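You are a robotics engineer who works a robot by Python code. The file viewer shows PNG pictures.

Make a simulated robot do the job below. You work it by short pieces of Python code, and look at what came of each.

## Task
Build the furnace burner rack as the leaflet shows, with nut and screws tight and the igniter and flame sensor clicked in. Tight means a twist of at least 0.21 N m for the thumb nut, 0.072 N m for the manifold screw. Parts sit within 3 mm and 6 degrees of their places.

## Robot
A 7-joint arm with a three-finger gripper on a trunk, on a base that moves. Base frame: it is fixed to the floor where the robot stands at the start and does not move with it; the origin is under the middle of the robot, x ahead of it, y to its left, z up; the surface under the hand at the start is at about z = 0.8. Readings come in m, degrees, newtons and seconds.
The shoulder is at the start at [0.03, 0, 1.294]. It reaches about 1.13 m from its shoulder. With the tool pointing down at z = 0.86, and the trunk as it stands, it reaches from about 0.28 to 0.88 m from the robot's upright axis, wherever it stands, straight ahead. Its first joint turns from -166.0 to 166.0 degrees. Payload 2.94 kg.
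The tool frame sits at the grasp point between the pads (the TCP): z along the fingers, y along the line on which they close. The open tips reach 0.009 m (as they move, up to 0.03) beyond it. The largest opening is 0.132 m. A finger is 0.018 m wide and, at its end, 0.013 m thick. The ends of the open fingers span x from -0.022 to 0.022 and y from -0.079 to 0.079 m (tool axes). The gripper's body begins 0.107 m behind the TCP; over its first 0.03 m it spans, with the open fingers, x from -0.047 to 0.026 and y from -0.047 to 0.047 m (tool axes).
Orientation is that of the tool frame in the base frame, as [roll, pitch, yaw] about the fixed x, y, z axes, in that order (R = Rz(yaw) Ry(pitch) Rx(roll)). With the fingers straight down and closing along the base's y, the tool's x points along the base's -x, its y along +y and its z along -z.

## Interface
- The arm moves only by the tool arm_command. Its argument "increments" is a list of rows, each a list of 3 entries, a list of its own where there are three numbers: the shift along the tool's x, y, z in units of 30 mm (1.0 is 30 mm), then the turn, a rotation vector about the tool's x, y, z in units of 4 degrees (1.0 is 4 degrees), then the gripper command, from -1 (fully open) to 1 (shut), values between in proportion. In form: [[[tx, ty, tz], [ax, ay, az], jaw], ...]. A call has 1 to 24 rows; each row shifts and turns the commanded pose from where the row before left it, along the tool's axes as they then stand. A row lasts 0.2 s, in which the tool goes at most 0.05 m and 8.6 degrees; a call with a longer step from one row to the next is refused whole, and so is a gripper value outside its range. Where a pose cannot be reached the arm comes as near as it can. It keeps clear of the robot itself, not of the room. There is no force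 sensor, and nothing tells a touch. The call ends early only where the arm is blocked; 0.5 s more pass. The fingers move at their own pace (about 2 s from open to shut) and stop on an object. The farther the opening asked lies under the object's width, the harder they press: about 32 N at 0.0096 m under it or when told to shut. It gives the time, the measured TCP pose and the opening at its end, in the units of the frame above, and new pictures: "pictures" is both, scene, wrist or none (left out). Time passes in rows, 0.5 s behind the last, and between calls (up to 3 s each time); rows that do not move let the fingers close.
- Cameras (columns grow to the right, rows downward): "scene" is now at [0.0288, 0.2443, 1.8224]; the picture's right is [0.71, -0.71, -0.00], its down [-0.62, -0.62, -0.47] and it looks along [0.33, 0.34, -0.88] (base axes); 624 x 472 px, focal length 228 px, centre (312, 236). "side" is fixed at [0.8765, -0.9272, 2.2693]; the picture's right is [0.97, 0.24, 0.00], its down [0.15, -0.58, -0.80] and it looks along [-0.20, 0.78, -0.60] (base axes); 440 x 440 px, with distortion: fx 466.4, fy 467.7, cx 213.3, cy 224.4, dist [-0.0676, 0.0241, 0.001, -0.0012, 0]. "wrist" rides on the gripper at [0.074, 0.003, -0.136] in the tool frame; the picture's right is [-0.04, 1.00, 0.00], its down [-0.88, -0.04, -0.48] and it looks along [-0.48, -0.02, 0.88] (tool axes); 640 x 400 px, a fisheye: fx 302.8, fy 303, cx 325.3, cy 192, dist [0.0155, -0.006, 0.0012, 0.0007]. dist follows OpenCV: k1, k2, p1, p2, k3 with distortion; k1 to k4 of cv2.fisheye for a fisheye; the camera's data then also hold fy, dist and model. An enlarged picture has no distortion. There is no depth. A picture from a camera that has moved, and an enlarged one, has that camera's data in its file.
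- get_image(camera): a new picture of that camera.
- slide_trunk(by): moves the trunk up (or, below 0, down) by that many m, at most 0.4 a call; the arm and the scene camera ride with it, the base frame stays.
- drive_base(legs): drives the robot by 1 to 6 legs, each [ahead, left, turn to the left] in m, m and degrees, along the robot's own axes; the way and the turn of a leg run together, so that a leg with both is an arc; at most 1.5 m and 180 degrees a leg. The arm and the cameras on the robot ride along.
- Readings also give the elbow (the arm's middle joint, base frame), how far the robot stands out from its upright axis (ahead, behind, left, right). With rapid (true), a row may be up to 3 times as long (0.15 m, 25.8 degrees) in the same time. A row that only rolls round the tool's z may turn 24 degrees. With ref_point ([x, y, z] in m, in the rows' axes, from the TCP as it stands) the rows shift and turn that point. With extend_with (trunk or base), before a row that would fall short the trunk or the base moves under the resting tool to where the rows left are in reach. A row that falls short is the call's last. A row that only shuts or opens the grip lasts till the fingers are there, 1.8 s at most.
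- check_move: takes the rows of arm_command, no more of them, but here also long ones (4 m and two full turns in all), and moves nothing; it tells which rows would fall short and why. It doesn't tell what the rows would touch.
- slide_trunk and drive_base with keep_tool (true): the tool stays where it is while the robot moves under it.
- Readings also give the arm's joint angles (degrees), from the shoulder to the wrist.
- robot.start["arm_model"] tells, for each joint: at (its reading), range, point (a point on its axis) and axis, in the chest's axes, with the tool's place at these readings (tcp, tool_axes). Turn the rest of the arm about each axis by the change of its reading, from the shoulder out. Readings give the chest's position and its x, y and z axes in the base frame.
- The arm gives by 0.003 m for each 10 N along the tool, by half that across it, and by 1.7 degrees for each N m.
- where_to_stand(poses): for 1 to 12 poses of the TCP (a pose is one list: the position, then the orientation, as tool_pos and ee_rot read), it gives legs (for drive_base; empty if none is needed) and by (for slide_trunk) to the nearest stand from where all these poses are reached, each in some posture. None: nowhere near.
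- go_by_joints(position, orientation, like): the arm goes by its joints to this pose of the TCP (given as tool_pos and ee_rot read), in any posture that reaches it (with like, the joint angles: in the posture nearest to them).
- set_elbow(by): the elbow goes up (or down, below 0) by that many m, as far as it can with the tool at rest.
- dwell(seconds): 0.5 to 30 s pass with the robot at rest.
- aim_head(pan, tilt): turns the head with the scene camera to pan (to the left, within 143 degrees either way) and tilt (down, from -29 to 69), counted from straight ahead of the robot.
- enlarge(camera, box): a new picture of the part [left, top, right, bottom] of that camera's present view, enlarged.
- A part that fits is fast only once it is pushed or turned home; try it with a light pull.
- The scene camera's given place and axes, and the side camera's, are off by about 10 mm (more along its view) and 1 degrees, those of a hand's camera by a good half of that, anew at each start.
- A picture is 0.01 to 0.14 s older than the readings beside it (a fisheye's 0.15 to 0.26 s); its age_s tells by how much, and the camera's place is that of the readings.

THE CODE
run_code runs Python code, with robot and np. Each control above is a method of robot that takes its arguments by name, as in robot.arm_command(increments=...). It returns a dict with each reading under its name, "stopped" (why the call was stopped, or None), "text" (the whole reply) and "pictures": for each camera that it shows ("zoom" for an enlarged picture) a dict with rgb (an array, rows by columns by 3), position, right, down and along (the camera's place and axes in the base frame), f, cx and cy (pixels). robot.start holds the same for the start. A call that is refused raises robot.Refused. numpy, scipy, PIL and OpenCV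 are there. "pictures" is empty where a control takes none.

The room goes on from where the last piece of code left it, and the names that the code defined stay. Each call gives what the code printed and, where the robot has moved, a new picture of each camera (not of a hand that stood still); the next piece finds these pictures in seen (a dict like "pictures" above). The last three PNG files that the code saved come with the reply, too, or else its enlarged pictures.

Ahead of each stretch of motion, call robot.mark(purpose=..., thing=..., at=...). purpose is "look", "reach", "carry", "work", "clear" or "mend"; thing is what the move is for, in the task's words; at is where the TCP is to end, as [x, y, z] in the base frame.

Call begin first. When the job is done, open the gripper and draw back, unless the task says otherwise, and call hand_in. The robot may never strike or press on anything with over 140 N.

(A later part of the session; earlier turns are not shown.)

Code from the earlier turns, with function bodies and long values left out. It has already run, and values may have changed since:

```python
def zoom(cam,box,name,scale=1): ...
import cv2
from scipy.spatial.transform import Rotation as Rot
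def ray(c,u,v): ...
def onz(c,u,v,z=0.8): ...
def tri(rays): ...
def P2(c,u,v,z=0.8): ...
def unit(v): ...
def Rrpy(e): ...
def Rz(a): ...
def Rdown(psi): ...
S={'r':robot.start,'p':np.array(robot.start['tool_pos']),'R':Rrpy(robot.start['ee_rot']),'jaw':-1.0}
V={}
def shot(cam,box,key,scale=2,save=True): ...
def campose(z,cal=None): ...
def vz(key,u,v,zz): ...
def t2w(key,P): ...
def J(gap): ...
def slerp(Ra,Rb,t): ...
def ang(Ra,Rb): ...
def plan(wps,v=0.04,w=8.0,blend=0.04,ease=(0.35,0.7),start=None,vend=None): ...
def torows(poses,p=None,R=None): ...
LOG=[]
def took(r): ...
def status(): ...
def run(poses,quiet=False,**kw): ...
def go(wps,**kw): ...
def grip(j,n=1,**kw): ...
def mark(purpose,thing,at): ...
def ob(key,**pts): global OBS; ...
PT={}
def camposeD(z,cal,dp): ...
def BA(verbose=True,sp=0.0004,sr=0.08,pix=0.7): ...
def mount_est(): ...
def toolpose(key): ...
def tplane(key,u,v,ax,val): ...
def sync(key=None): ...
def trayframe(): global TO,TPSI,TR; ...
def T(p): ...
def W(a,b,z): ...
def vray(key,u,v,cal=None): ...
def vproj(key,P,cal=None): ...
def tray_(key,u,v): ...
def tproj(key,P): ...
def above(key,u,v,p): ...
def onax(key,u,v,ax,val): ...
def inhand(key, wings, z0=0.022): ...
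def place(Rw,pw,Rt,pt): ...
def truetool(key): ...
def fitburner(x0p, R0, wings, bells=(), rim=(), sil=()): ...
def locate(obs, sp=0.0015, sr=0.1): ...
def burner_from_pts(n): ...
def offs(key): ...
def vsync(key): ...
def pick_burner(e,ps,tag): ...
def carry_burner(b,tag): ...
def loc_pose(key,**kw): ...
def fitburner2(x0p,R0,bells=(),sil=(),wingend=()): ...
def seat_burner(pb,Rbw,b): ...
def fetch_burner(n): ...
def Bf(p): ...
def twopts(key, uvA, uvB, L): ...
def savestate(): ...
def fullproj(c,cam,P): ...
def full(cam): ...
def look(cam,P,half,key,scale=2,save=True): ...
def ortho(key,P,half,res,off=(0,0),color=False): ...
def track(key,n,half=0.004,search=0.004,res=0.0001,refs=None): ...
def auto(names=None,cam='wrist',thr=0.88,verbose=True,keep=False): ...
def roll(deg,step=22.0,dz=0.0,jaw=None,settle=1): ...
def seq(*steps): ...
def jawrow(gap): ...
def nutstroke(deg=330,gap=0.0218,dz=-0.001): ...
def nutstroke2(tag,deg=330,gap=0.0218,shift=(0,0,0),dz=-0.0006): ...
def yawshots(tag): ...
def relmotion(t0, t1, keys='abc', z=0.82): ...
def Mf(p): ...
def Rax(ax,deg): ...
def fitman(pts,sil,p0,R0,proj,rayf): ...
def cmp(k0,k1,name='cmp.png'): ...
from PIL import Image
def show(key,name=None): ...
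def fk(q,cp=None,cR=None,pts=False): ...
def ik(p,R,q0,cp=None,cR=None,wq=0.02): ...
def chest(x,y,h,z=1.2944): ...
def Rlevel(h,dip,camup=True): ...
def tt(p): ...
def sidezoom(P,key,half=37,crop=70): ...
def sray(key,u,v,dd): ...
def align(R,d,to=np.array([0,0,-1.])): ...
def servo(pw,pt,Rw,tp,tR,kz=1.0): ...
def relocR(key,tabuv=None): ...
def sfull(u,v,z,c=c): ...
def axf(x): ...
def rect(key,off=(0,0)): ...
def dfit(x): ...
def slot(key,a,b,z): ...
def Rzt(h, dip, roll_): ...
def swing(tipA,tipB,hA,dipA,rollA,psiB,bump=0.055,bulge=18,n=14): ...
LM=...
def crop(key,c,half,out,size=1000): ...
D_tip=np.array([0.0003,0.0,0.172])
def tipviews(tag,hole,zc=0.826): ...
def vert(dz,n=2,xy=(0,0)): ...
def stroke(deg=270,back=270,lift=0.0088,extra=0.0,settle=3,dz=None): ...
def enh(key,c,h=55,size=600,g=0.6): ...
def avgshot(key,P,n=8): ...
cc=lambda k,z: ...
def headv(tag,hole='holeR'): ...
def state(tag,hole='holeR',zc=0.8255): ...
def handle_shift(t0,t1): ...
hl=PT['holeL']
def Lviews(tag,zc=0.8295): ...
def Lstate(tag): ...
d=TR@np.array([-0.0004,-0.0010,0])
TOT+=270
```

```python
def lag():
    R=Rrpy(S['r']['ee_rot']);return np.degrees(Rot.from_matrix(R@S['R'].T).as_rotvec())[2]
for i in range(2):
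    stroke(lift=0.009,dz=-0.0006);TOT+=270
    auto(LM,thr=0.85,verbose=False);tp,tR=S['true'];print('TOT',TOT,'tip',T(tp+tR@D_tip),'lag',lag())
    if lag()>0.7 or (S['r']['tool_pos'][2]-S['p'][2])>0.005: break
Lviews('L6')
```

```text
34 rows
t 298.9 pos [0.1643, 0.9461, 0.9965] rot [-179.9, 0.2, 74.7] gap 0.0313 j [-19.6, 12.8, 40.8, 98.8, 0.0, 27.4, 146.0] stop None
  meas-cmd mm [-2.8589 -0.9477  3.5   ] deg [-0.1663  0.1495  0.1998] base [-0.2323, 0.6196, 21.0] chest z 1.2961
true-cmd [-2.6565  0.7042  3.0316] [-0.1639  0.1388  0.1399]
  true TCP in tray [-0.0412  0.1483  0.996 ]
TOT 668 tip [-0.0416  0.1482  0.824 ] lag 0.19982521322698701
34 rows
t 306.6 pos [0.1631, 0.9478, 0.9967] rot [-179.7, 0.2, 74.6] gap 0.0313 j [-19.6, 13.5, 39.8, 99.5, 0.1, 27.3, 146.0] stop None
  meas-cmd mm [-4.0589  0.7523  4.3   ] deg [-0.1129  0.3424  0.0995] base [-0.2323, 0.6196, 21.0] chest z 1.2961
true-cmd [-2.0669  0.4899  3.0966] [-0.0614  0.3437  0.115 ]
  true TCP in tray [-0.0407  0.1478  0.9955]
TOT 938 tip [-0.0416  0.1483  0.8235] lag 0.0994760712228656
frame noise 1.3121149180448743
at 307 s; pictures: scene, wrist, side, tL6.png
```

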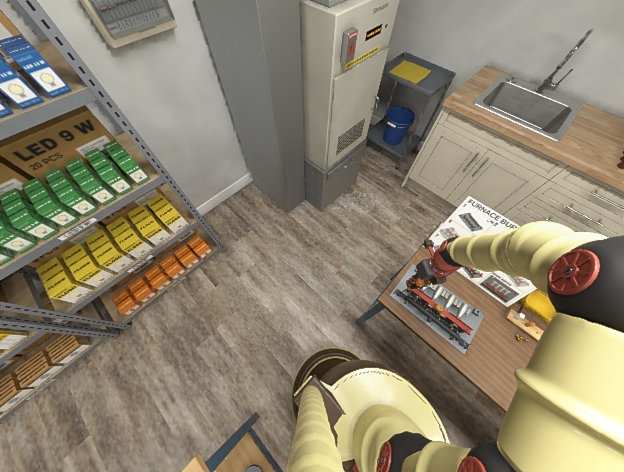

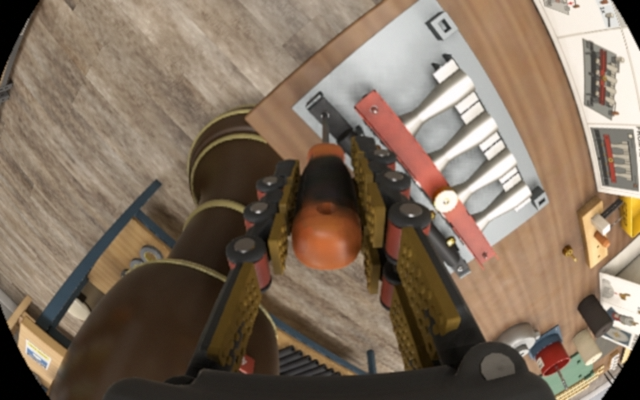

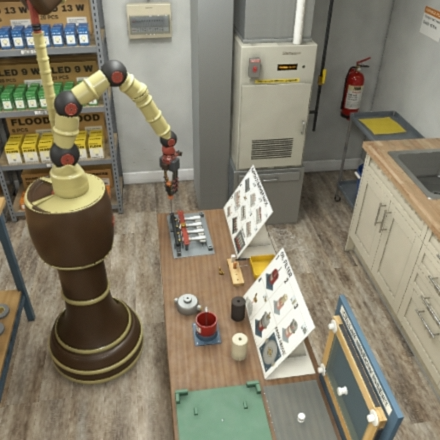

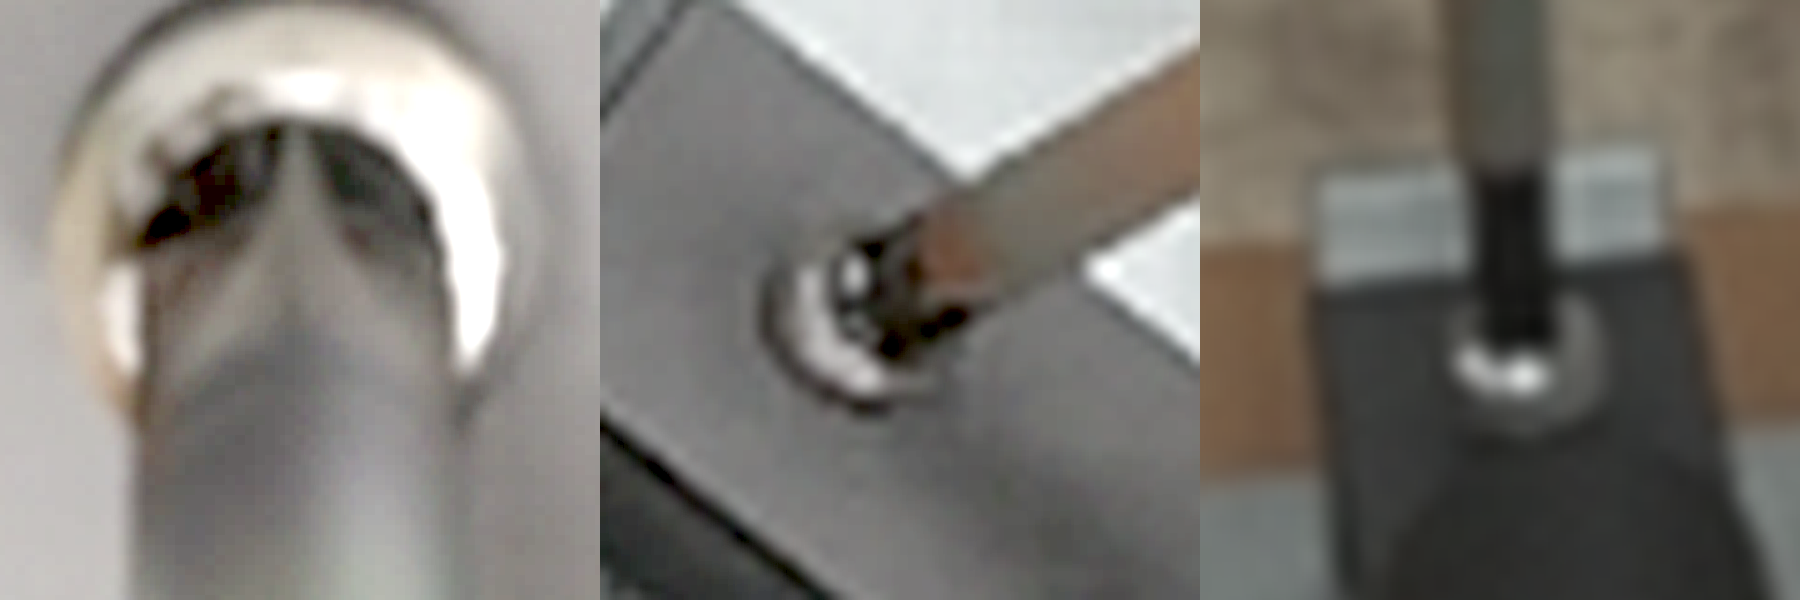

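```python
for i in range(2):
    stroke(lift=0.009,dz=-0.0006);TOT+=270
    auto(LM,thr=0.85,verbose=False);tp,tR=S['true'];print('TOT',TOT,'tip',T(tp+tR@D_tip),'lag',lag())
    if lag()>0.7 or T(tp+tR@D_tip)[2]-T(S['p']+S['R']@D_tip)[2]>0.0045: break
Lviews('L7')
```

```text
34 rows
t 313.8 pos [0.1639, 0.9469, 0.9956] rot [180.0, 0.3, 74.9] gap 0.0313 j [-19.7, 13.1, 40.4, 99.2, -0.2, 27.2, 146.1] stop None
  meas-cmd mm [-3.2589 -0.1477  3.8   ] deg [-0.2894  0.0792  0.4   ] base [-0.2323, 0.6196, 21.0] chest z 1.297
true-cmd [-3.2949  0.7505  2.4606] [-0.1745  0.0381  0.3416]
  true TCP in tray [-0.0417  0.1486  0.9943]
TOT 1208 tip [-0.0419  0.1484  0.8223] lag 0.39999908614583984
34 rows
t 321.2 pos [0.1641, 0.9472, 0.9947] rot [-179.9, 0.3, 74.9] gap 0.0313 j [-19.6, 13.0, 40.8, 98.9, 0.1, 27.3, 145.7] stop None
  meas-cmd mm [-3.0589  0.1523  3.5   ] deg [-0.263   0.1756  0.3997] base [-0.2323, 0.6196, 21.0] chest z 1.2965
true-cmd [-2.4195  0.9842  3.0943] [-0.1562  0.2118  0.3681]
  true TCP in tray [-0.0409  0.1484  0.9943]
TOT 1478 tip [-0.0414  0.1485  0.8223] lag 0.3997371852195708
frame noise 1.2328455450101166
at 321 s; pictures: scene, wrist, side, tL7.png
```

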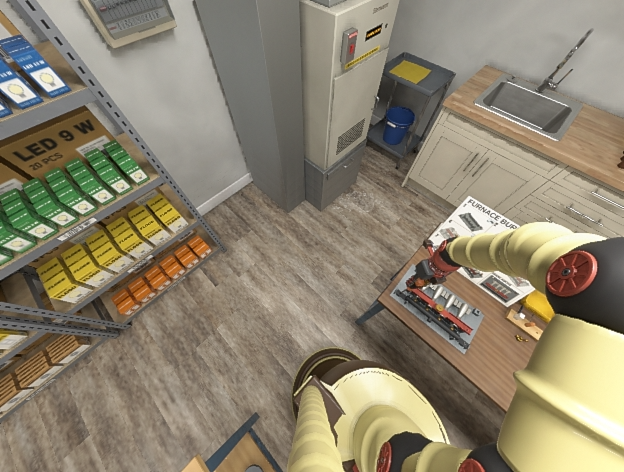

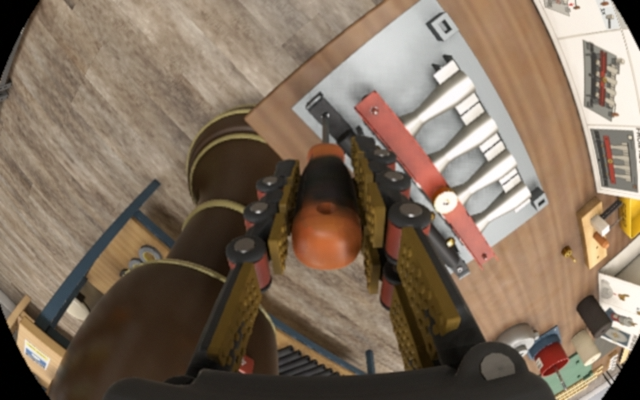

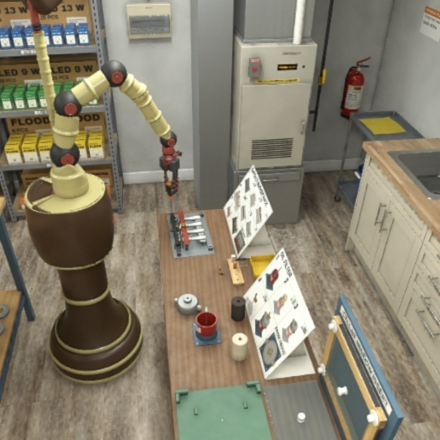

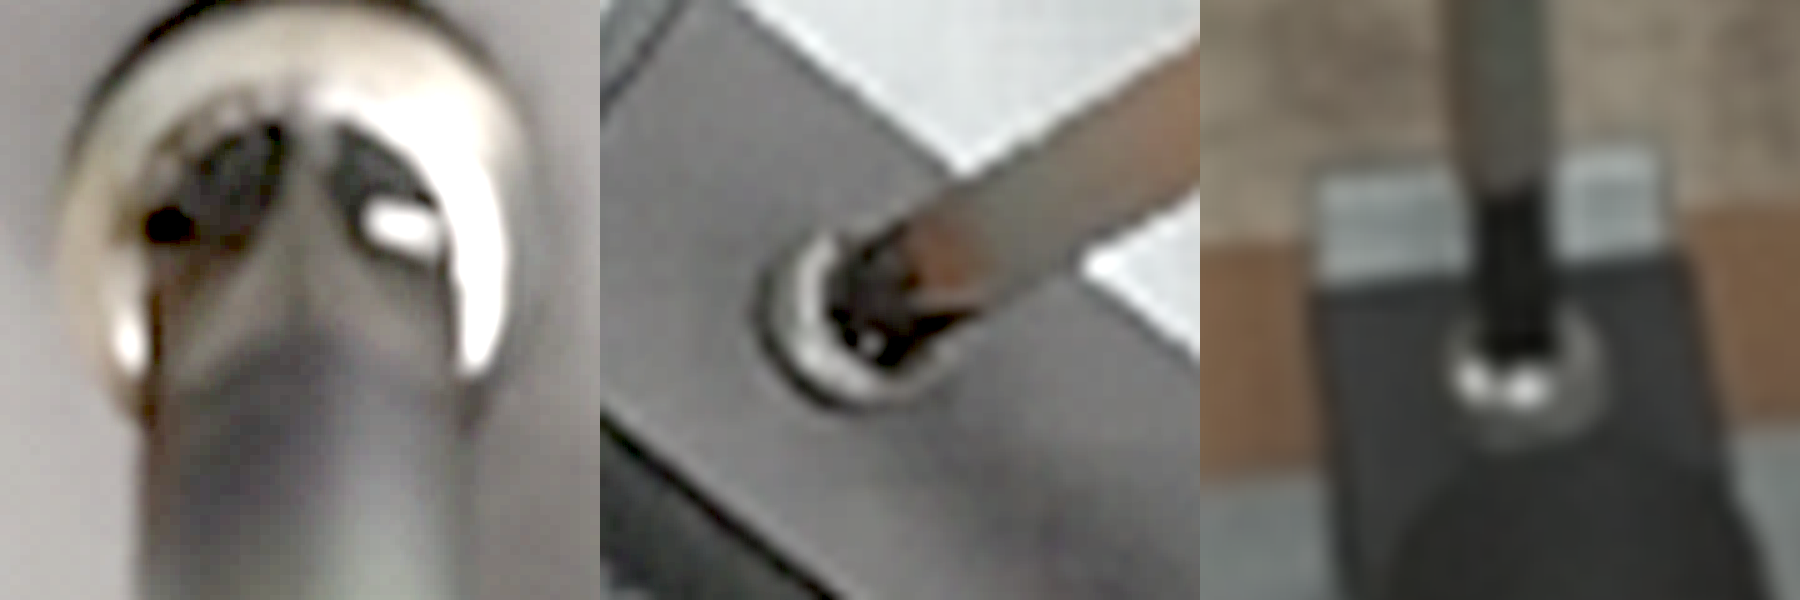

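```python
def chk():
    auto(LM,thr=0.85,verbose=False);tp,tR=S['true'];print('TOT',TOT,'tip',T(tp+tR@D_tip),'lag',round(lag(),2))
stroke(deg=190,lift=0.009,dz=-0.0004);TOT+=190;chk()
if lag()<0.7:
    run(roll(80,step=20,dz=-0.0002,settle=3));TOT+=80;chk()
Lviews('L8')
```

```text
30 rows
t 328.1 pos [0.164, 0.9478, 0.9943] rot [-179.7, -0.3, 154.6] gap 0.0313 j [-19.5, 13.0, 40.8, 98.9, 0.4, 27.2, 65.6] stop None
  meas-cmd mm [-3.1589  0.7523  3.5   ] deg [-0.142   0.3998  0.1008] base [-0.2323, 0.6196, 21.0] chest z 1.2965
true-cmd [-2.7047 -0.0398  3.4112] [-0.078   0.2381  0.1141]
  true TCP in tray [-0.0415  0.1476  0.9942]
TOT 1668 tip [-0.0425  0.1479  0.8222] lag 0.1
8 rows
t 329.7 pos [0.164, 0.9479, 0.9948] rot [-179.8, 0.2, 74.6] gap 0.0313 j [-19.6, 12.9, 40.9, 98.8, 0.2, 27.4, 145.9] stop None
  meas-cmd mm [-3.1589  0.8523  4.2   ] deg [-0.1395  0.2461  0.0997] base [-0.2323, 0.6196, 21.0] chest z 1.2965
true-cmd [-2.6409  0.6269  3.6446] [-0.1277  0.2319  0.0416]
  true TCP in tray [-0.0412  0.1482  0.9942]
TOT 1748 tip [-0.0418  0.1484  0.8222] lag 0.1
frame noise 2.586295197939387
at 330 s; pictures: scene, wrist, side, tL8.png
```

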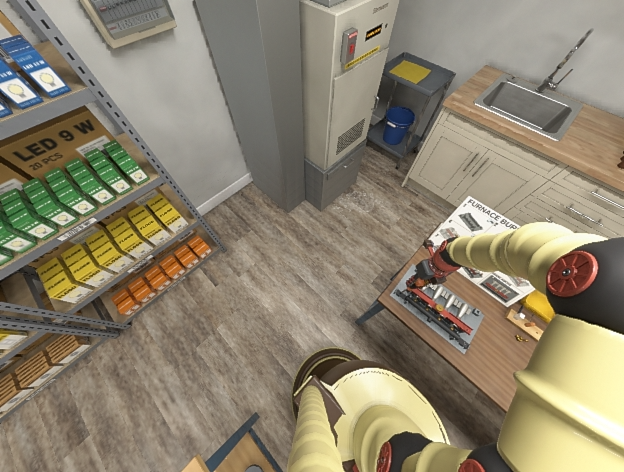

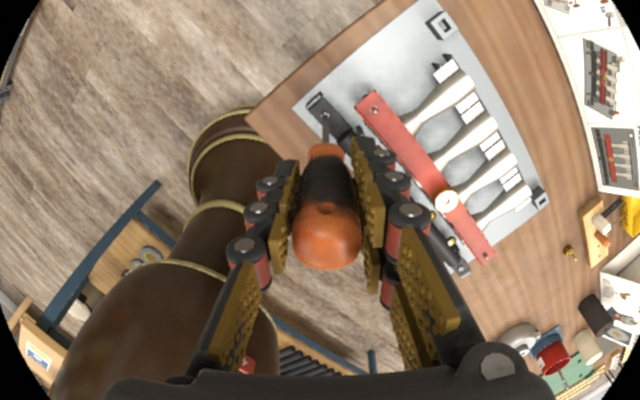

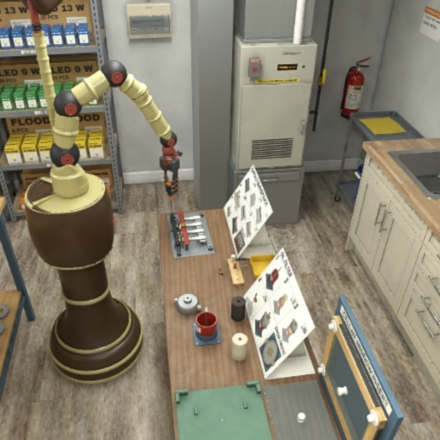

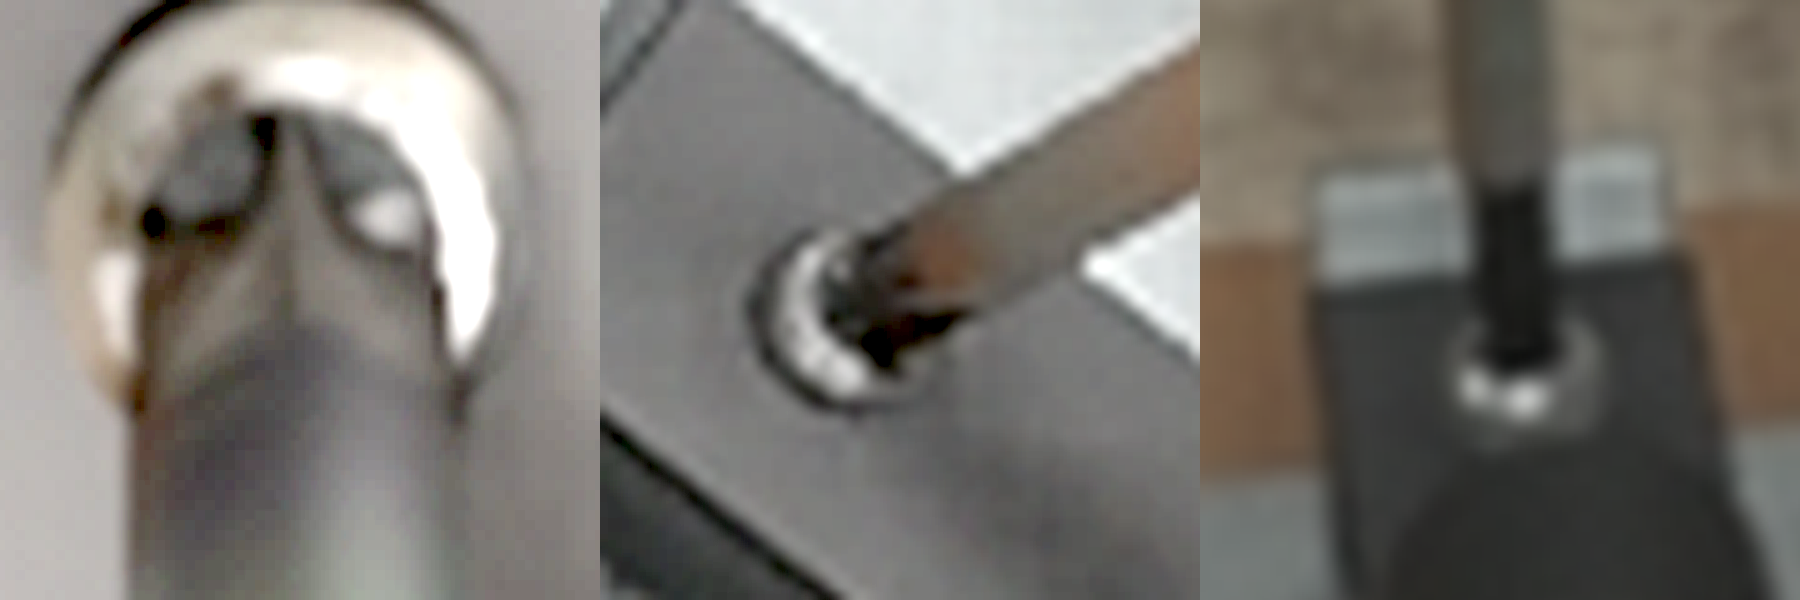

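```python
stroke(deg=45,lift=0.0095,dz=-0.0001);TOT+=45;chk()
for i in range(5):
    if lag()>0.6: break
    run(roll(25,step=14,dz=-0.00005,settle=2),quiet=True);TOT+=25;status();chk()
Lviews('L9')
```

```text
24 rows
t 334.8 pos [0.1636, 0.9463, 0.9945] rot [179.8, -0.1, -60.5] gap 0.0313 j [-19.6, 12.9, 40.9, 98.9, 0.1, 27.3, -78.9] stop None
  meas-cmd mm [-3.5589 -0.7477  4.    ] deg [-0.1855  0.1248 -0.0002] base [-0.2323, 0.6196, 21.0] chest z 1.2982
true-cmd [-1.8912 -0.1687  3.7966] [-0.1058  0.1734  0.0169]
  true TCP in tray [-0.0409  0.1471  0.9943]
TOT 1793 tip [-0.0414  0.1468  0.8223] lag -0.0
t 335.9 pos [0.1646, 0.9477, 0.9955] rot [179.7, -0.4, -85.4] gap 0.0313 j [-19.7, 13.1, 40.8, 98.7, -0.1, 27.7, -53.8] stop None
  meas-cmd mm [-2.5589  0.6523  5.05  ] deg [-0.4225  0.2673  0.099 ] base [-0.2323, 0.6196, 21.0] chest z 1.2982
true-cmd [-1.8938  0.8974  4.2384] [-0.4916  0.2873  0.1392]
  true TCP in tray [-0.0404  0.1481  0.9947]
TOT 1818 tip [-0.0419  0.1469  0.8227] lag 0.1
t 337.0 pos [0.1641, 0.9462, 0.9948] rot [179.8, -0.2, -110.2] gap 0.0313 j [-19.5, 13.0, 40.9, 98.8, 0.4, 27.4, -29.6] stop None
  meas-cmd mm [-3.0589 -0.8477  4.4   ] deg [-0.118   0.2571  0.2997] base [-0.2323, 0.6196, 21.0] chest z 1.2982
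true-cmd [-4.4442  0.1557  6.1478] [-0.1879  0.3752  0.3084]
  true TCP in tray [-0.043   0.1485  0.9965]
TOT 1843 tip [-0.0445  0.1483  0.8246] lag 0.3
t 338.2 pos [0.1644, 0.9464, 0.9948] rot [179.8, -0.4, -135.8] gap 0.0313 j [-19.5, 13.0, 40.8, 98.7, 0.5, 27.6, -4.2] stop None
  meas-cmd mm [-2.7589 -0.6477  4.45  ] deg [-0.1366  0.4258 -0.3007] base [-0.2323, 0.6196, 21.0] chest z 1.2982
true-cmd [-1.9776 -0.1119  4.9703] [-0.2255  0.3202  0.2651]
  true TCP in tray [-0.0409  0.1472  0.9953]
TOT 1868 tip [-0.0424  0.1469  0.8233] lag -0.3
t 339.5 pos [0.1642, 0.9463, 0.9951] rot [179.9, -0.3, -160.7] gap 0.0313 j [-19.5, 12.9, 40.9, 98.8, 0.4, 27.3, 20.8] stop None
  meas-cmd mm [-2.9589 -0.7477  4.8   ] deg [-0.0053  0.3162 -0.2003] base [-0.2323, 0.6196, 21.0] chest z 1.2982
true-cmd [-2.3631 -0.1622  4.4232] [-0.0777  0.262  -0.1414]
  true TCP in tray [-0.0413  0.1474  0.9947]
TOT 1893 tip [-0.0424  0.1475  0.8227] lag -0.2
t 340.8 pos [0.1646, 0.946, 0.9952] rot [179.9, -0.3, 174.4] gap 0.0313 j [-19.4, 13.5, 39.7, 99.7, 0.6, 27.0, 45.5] stop None
  meas-cmd mm [-2.5589 -1.0477  4.95  ] deg [ 0.1285  0.2889 -0.1003] base [-0.2323, 0.6196, 21.0] chest z 1.2982
true-cmd [-2.365  -0.2298  5.7116] [-0.0292  0.2521  0.1623]
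  true TCP in tray [-0.0413  0.1473  0.996 ]
TOT 1918 tip [-0.0423  0.1477  0.824 ] lag -0.1
frame noise 5.9740901452612745
at 341 s; pictures: scene, wrist, side, tL9.png
```

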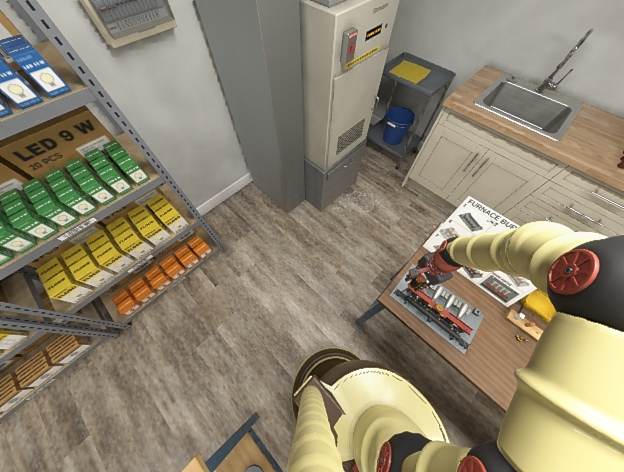

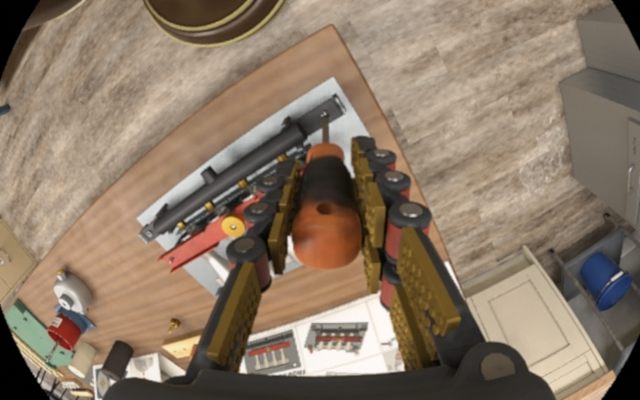

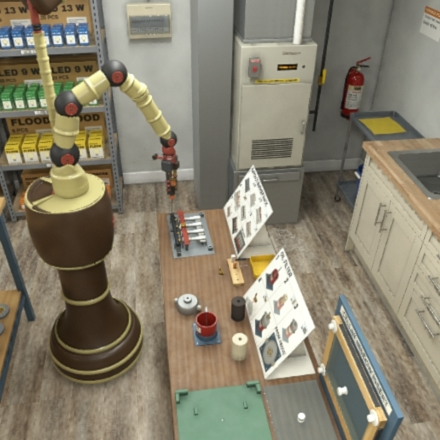

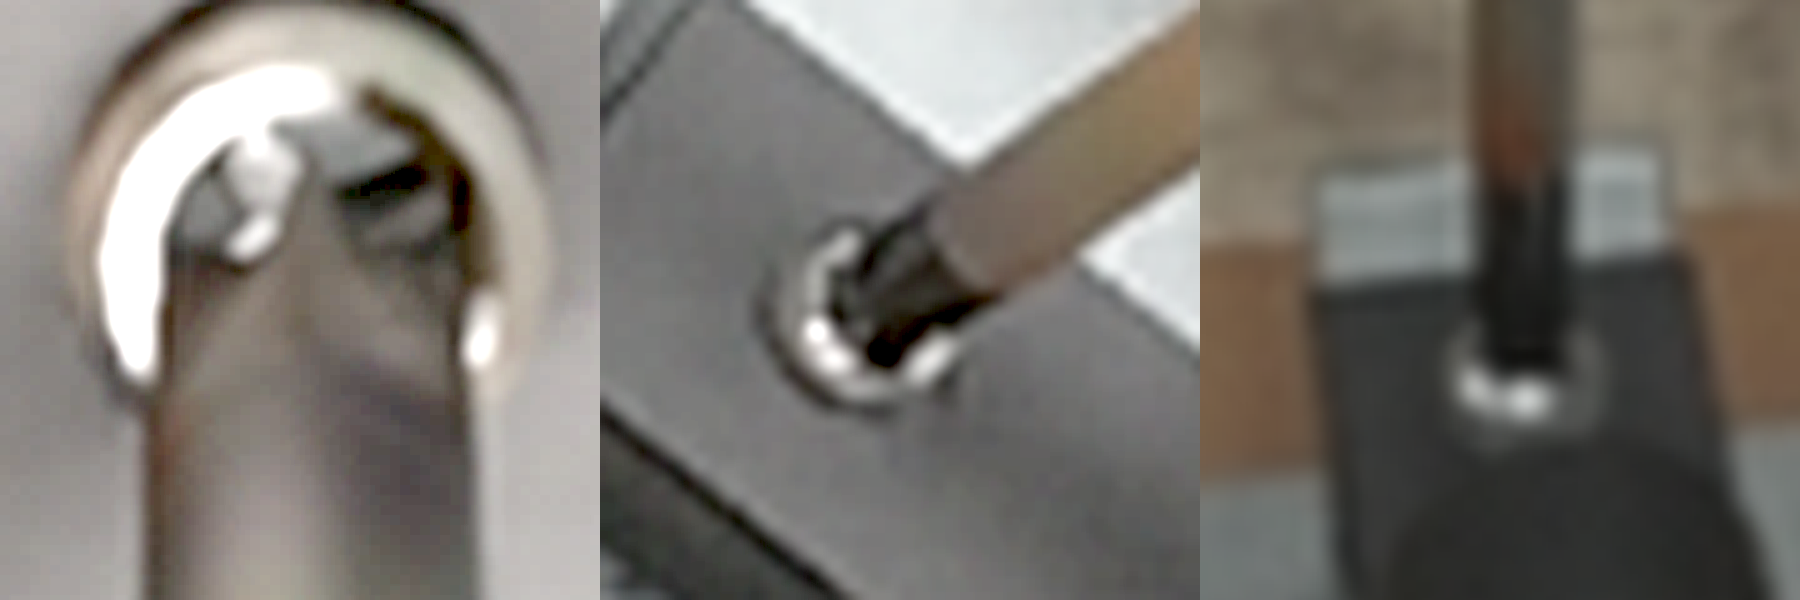

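```python
c=np.r_[hl[:2],0.8255]
avgshot('wL9',c,n=10)
ims=[]
for k in ('wL7','wL8','wL9'):
    z=V[k];u,v=vproj(k,c).round().astype(int);im=Image.fromarray(z['rgb']);im=im.resize((im.width*2,im.height*2),Image.LANCZOS)
    a=np.asarray(im.crop((u-55,v-55,u+55,v+55)).resize((640,640),Image.BICUBIC)).astype(float)
    ims.append((np.clip(a/255,0,1)**0.6*255).astype(np.uint8))
Image.fromarray(np.hstack(ims)).save('cmp.png')
# compare the seated heights of both heads in the side view
sidezoom(PT['holeR']+[0,0,0.02],'dR9',crop=40)
for L in LOG[-40:]:
    print(L['t'],L['tool_pos'],L['ee_rot'],L['joint angles'][6],L['finger_gap'])
```

```text
frame noise 2.538932459960694
221.1 [0.2865, 0.6787, 1.0013] [179.7, 0.1, -50.6] -123.8 0.0313
225.0 [0.288, 0.6786, 0.9979] [-180.0, 0.3, 39.9] 145.9 0.0313
228.7 [0.2882, 0.6778, 0.997] [179.8, 0.1, -50.7] -124.0 0.0313
232.2 [0.2885, 0.6782, 0.9977] [179.8, 0.2, 39.9] 146.2 0.0313
235.8 [0.2883, 0.6795, 0.9974] [179.8, -0.1, -50.6] -123.3 0.0313
239.3 [0.2885, 0.6778, 0.9961] [-180.0, 0.1, 40.0] 145.8 0.0313
243.2 [0.2887, 0.6801, 0.9957] [179.7, 0.0, -50.3] -123.4 0.0313
246.6 [0.2881, 0.6784, 0.9952] [179.8, 0.0, 39.7] 146.2 0.0313
250.1 [0.2885, 0.6787, 1.0002] [179.8, 0.0, -50.6] -123.5 0.0313
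253.3 [0.2891, 0.6789, 0.9938] [-179.9, 0.3, 129.5] 56.7 0.0313
255.4 [0.2892, 0.6786, 0.9936] [-180.0, 0.3, 39.7] 146.4 0.0313
259.2 [0.2858, 0.6779, 0.9998] [-180.0, -0.3, -50.3] -123.7 0.0313
262.2 [0.2887, 0.6789, 0.9939] [180.0, 0.1, 174.8] 10.5 0.0313
264.5 [0.2891, 0.6794, 0.9938] [-179.7, 0.1, 134.9] 51.2 0.0313
267.0 [0.2889, 0.6794, 0.9936] [179.8, 0.3, 39.4] 146.4 0.0313
270.9 [0.2877, 0.679, 0.9958] [179.9, 0.2, -50.5] -124.0 0.0313
273.9 [0.2896, 0.6802, 0.9945] [-179.8, 0.3, -179.0] 5.2 0.0313
278.3 [0.1622, 0.9478, 1.0123] [-180.0, -0.3, -157.3] 18.1 0.0313
279.6 [0.1656, 0.9463, 1.0064] [-180.0, -0.3, -157.3] 17.8 0.0313
281.4 [0.1659, 0.9489, 0.9977] [-179.8, -0.3, -157.4] 18.2 0.0313
283.9 [0.1649, 0.9497, 0.9974] [-179.7, 0.8, 74.6] 146.4 0.0313
287.6 [0.1651, 0.9486, 1.005] [179.8, -0.2, -15.7] -123.2 0.0313
291.7 [0.1646, 0.9475, 0.9963] [-179.8, 0.5, 74.8] 145.9 0.0313
295.4 [0.1651, 0.9475, 0.9998] [180.0, 0.1, -15.6] -124.0 0.0313
298.9 [0.1643, 0.9461, 0.9965] [-179.9, 0.2, 74.7] 146.0 0.0313
302.8 [0.1643, 0.9469, 0.9968] [179.9, 0.1, -15.1] -124.3 0.0313
306.6 [0.1631, 0.9478, 0.9967] [-179.7, 0.2, 74.6] 146.0 0.0313
310.3 [0.1666, 0.9466, 0.9986] [179.8, 0.0, -15.6] -123.5 0.0313
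313.8 [0.1639, 0.9469, 0.9956] [180.0, 0.3, 74.9] 146.1 0.0313
317.7 [0.1653, 0.947, 0.9981] [179.8, -0.1, -15.7] -123.3 0.0313
321.2 [0.1641, 0.9472, 0.9947] [-179.9, 0.3, 74.9] 145.7 0.0313
324.8 [0.1636, 0.9464, 1.0033] [-179.8, -0.1, -15.7] -124.0 0.0313
328.1 [0.164, 0.9478, 0.9943] [-179.7, -0.3, 154.6] 65.6 0.0313
329.7 [0.164, 0.9479, 0.9948] [-179.8, 0.2, 74.6] 145.9 0.0313
334.8 [0.1636, 0.9463, 0.9945] [179.8, -0.1, -60.5] -78.9 0.0313
335.9 [0.1646, 0.9477, 0.9955] [179.7, -0.4, -85.4] -53.8 0.0313
337.0 [0.1641, 0.9462, 0.9948] [179.8, -0.2, -110.2] -29.6 0.0313
338.2 [0.1644, 0.9464, 0.9948] [179.8, -0.4, -135.8] -4.2 0.0313
339.5 [0.1642, 0.9463, 0.9951] [179.9, -0.3, -160.7] 20.8 0.0313
340.8 [0.1646, 0.946, 0.9952] [179.9, -0.3, 174.4] 45.5 0.0313
at 341 s; pictures: cmp.png, dR9.png
```

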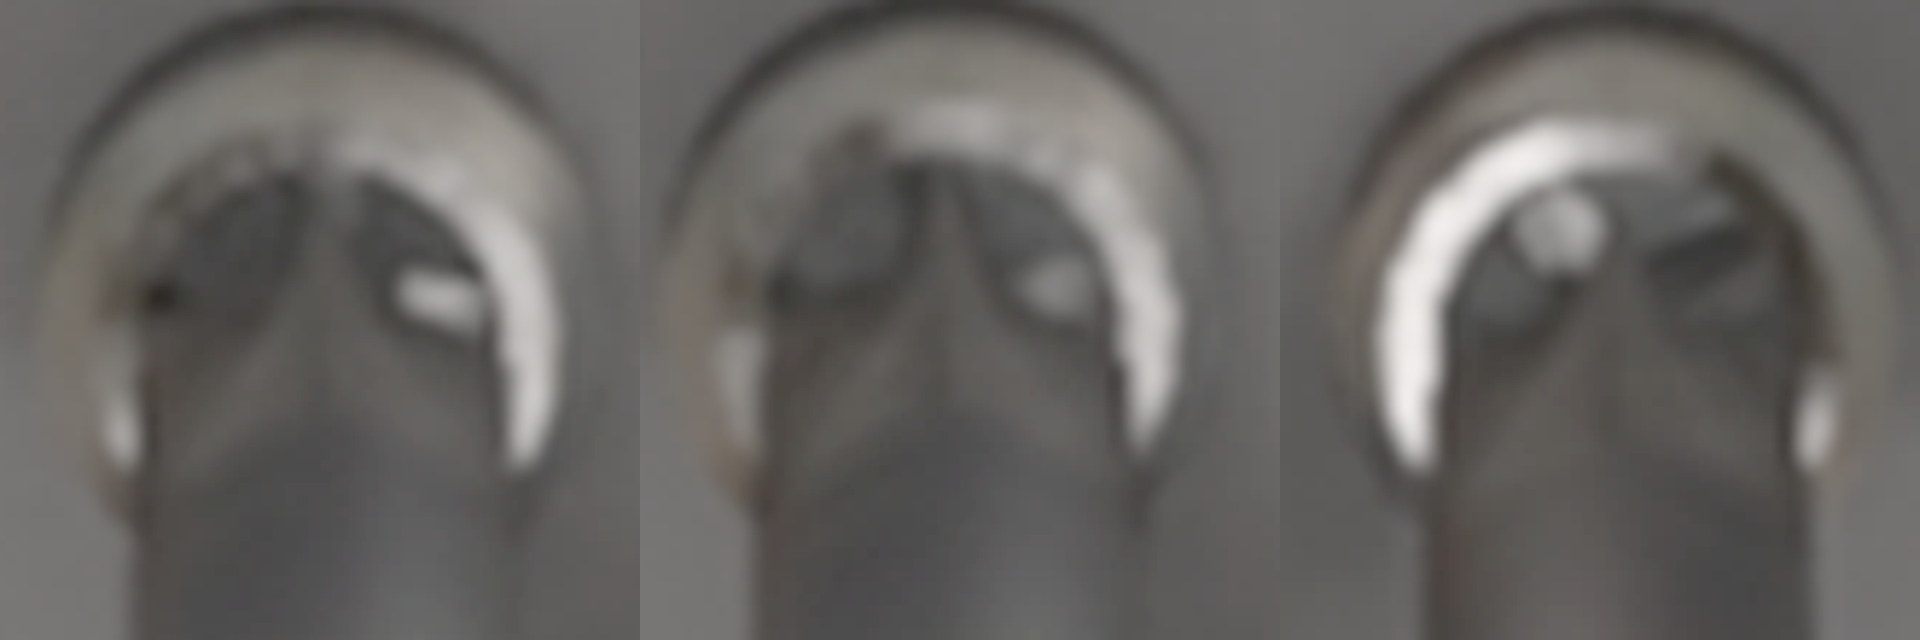

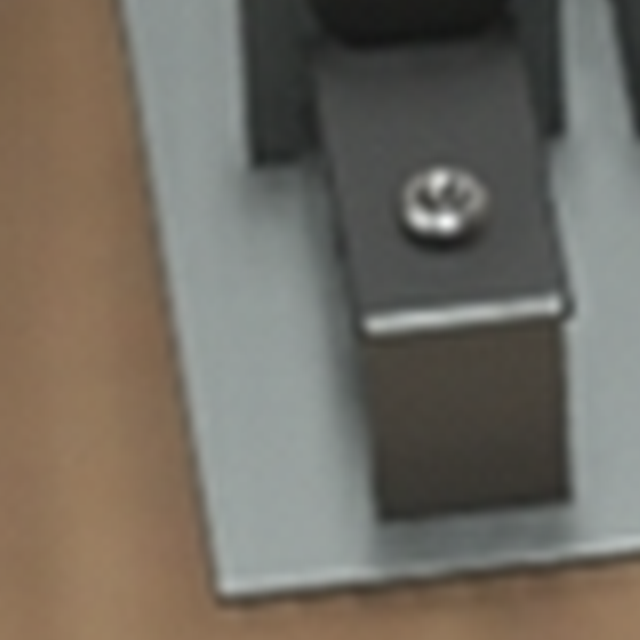

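```python
i0=S['id'];ims=[]
for i in range(i0-11,i0+1):
    ks=[k for k in V if k.startswith('w%d_'%i)]
    best=None
    for k in ks:
        u,v=vproj(k,c);h,w=V[k]['rgb'].shape[:2]
        if 50<u<2*w-50 and 50<v<2*h-50: best=k
    print(i,ks,best)
    if best:
        z=V[best];u,v=vproj(best,c).round().astype(int);im=Image.fromarray(z['rgb']);im=im.resize((im.width*2,im.height*2),Image.LANCZOS)
        a=np.asarray(im.crop((u-66,v-66,u+66,v+66)).resize((480,480),Image.BICUBIC)).astype(float)
        a=(np.clip(a/255,0,1)**0.6*255).astype(np.uint8).copy();cv2.putText(a,str(i-i0),(5,30),0,1,(255,255,0),2);ims.append(a)
while len(ims)%4: ims.append(np.zeros_like(ims[0]))
Image.fromarray(np.vstack([np.hstack(ims[i:i+4]) for i in range(0,len(ims),4)])).save('cmp.png')
```

```text
111 ['w111_FL', 'w111_BR', 'w111_sockR', 'w111_sockR1', 'w111_sockR3', 'w111_sockR4'] w111_FL
112 [] None
113 ['w113_FL', 'w113_BR', 'w113_sockR', 'w113_sockR1', 'w113_sockR3', 'w113_sockR4'] w113_FL
114 [] None
115 ['w115_FL', 'w115_FR', 'w115_BL', 'w115_sockL', 'w115_sockR', 'w115_headHole', 'w115_sockR1', 'w115_sockR3', 'w115_sockR4'] w115_FL
116 ['w116_FL', 'w116_FR', 'w116_BR', 'w116_sockR', 'w116_sockR1', 'w116_sockR3', 'w116_sockR4'] w116_FL
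117 ['w117_FL', 'w117_BL', 'w117_sockL'] w117_FL
118 ['w118_FL', 'w118_BL', 'w118_sockL'] w118_FL
119 ['w119_FL', 'w119_BR', 'w119_sockL', 'w119_sockR', 'w119_sockR1', 'w119_sockR2', 'w119_sockR3', 'w119_sockR4'] w119_FL
120 ['w120_FL', 'w120_FR', 'w120_BR', 'w120_sockR', 'w120_pinR', 'w120_sockR1', 'w120_sockR2', 'w120_sockR3', 'w120_sockR4'] w120_FL
121 ['w121_FL', 'w121_FR', 'w121_BR', 'w121_sockR', 'w121_pinR', 'w121_stud', 'w121_wing', 'w121_sockR1', 'w121_sockR2', 'w121_sockR3', 'w121_sockR4'] w121_FL
122 ['w122_FL', 'w122_FR', 'w122_pinR', 'w122_stud'] w122_FL
at 341 s; pictures: cmp.png
```

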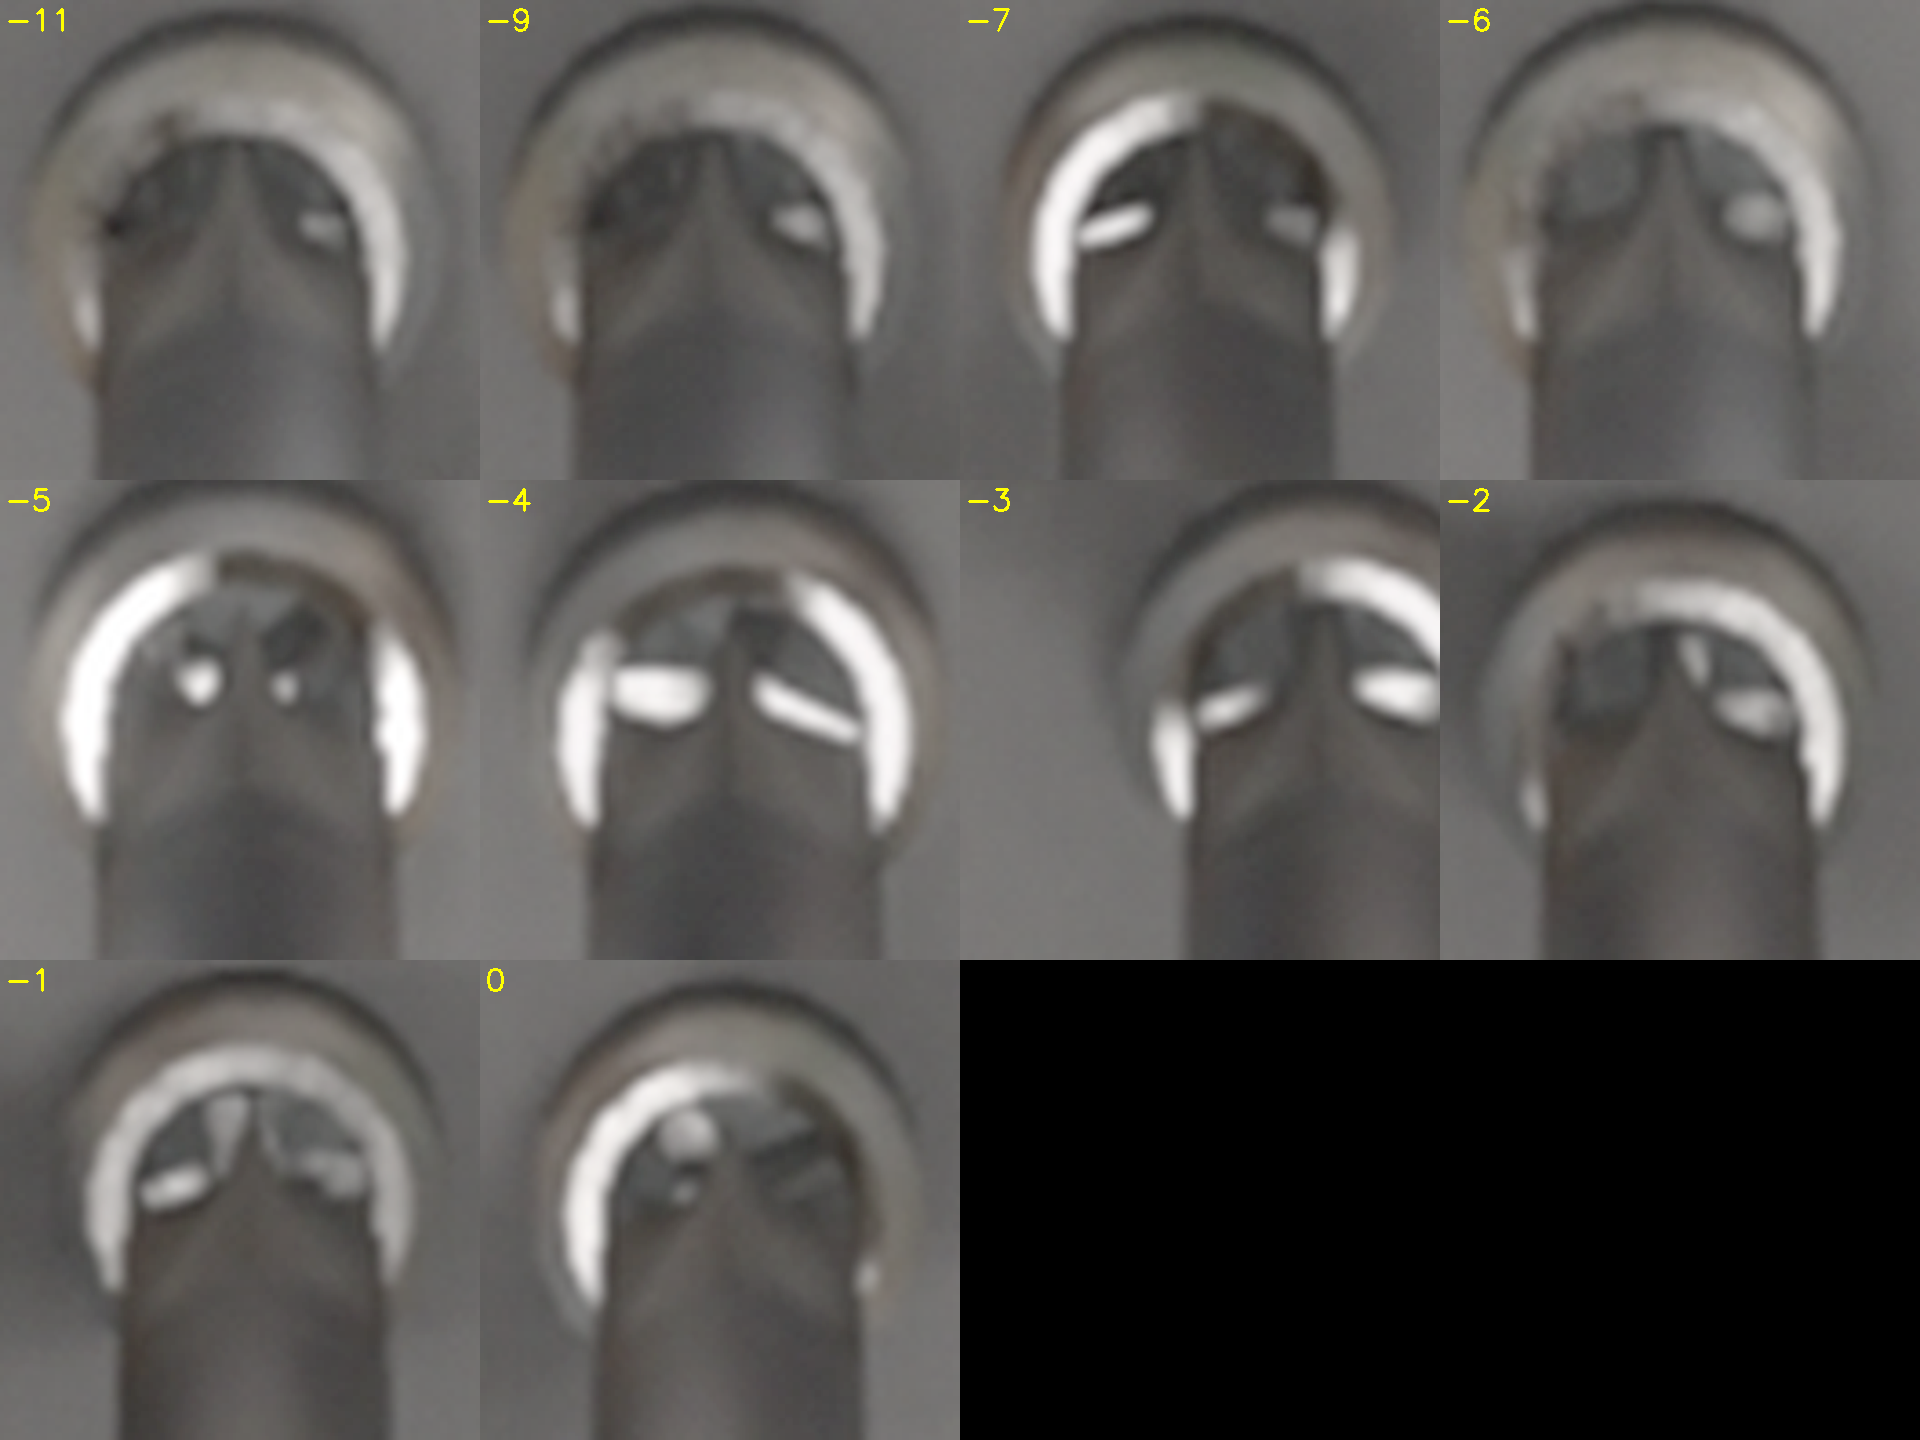

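```python
mark('mend','left manifold screw (re-seat the bit)',S['p']+[0,0,-0.004])
run(seq(lambda:vert(0.006,n=2),lambda:roll(-27,step=16,settle=1),lambda:vert(-0.010,n=4),lambda:vert(0,n=3)))
chk();Lviews('L10')
```

```text
13 rows
t 343.5 pos [0.166, 0.948, 0.9945] rot [-179.9, -0.3, -158.3] gap 0.0313 j [-19.6, 13.9, 39.7, 99.3, 0.1, 27.1, 18.9] stop None
  meas-cmd mm [-1.1589  0.9523  8.25  ] deg [-0.2034  0.2421  0.2003] base [-0.2323, 0.6196, 21.0] chest z 1.2983
true-cmd [-1.7392  0.7051  7.3292] [-0.2951  0.2425  0.1838]
  true TCP in tray [-0.0404  0.1479  0.9936]
TOT 1918 tip [-0.0417  0.1474  0.8216] lag 0.2
frame noise 1.0950887724727756
at 344 s; pictures: scene, wrist, side, tL10.png
```

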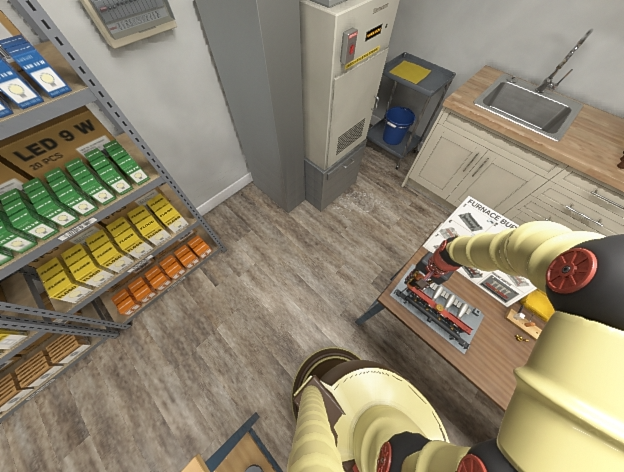

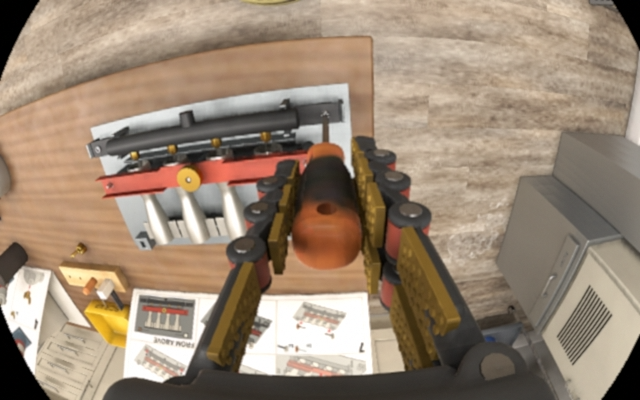

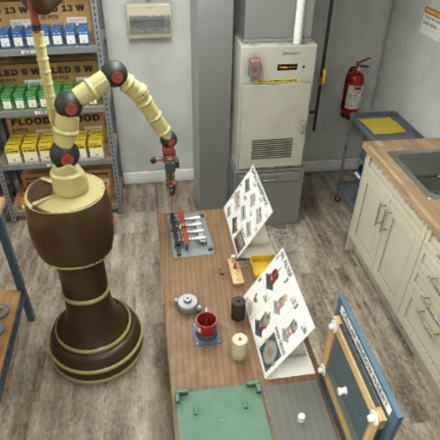

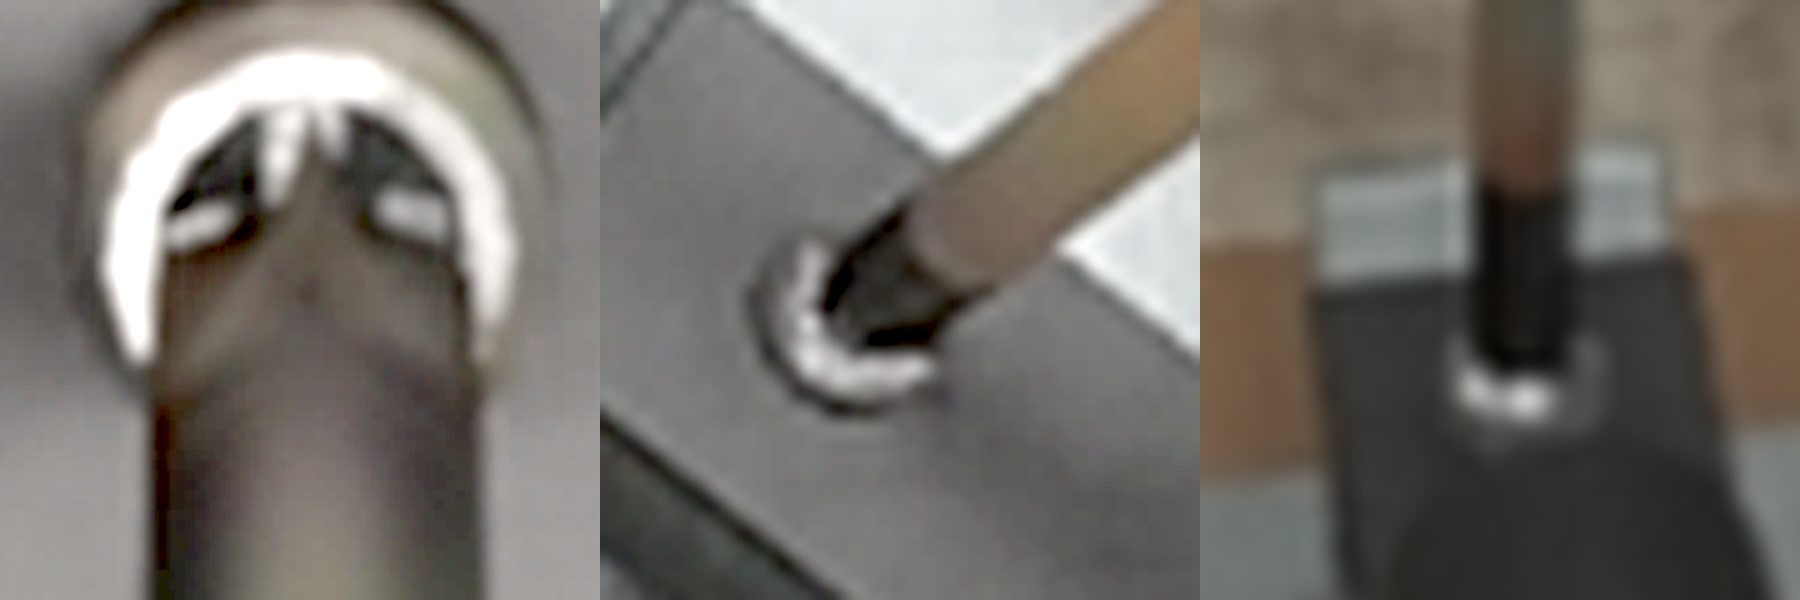

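```python
mark('work','left manifold screw',S['p'])
def small(deg): 
    return run([(S['p'],S['R']@Rz(deg*t),S['jaw']) for t in (0.5,1,1,1,1)],quiet=True)
small(10);status();chk();Lviews('L11')
```

```text
t 344.6 pos [0.1663, 0.9477, 0.9945] rot [-179.9, -0.3, -168.3] gap 0.0313 j [-19.6, 13.9, 39.7, 99.3, 0.2, 27.1, 28.7] stop None
  meas-cmd mm [-0.8589  0.6523  8.25  ] deg [-0.1583  0.2738  0.2003] base [-0.2323, 0.6196, 21.0] chest z 1.2966
true-cmd [-1.5127  0.1993  7.2892] [-0.1805  0.2925  0.3124]
  true TCP in tray [-0.0404  0.1473  0.9935]
TOT 1918 tip [-0.0417  0.1473  0.8215] lag 0.2
frame noise 2.8895966940892723
at 345 s; pictures: scene, wrist, side, tL11.png
```

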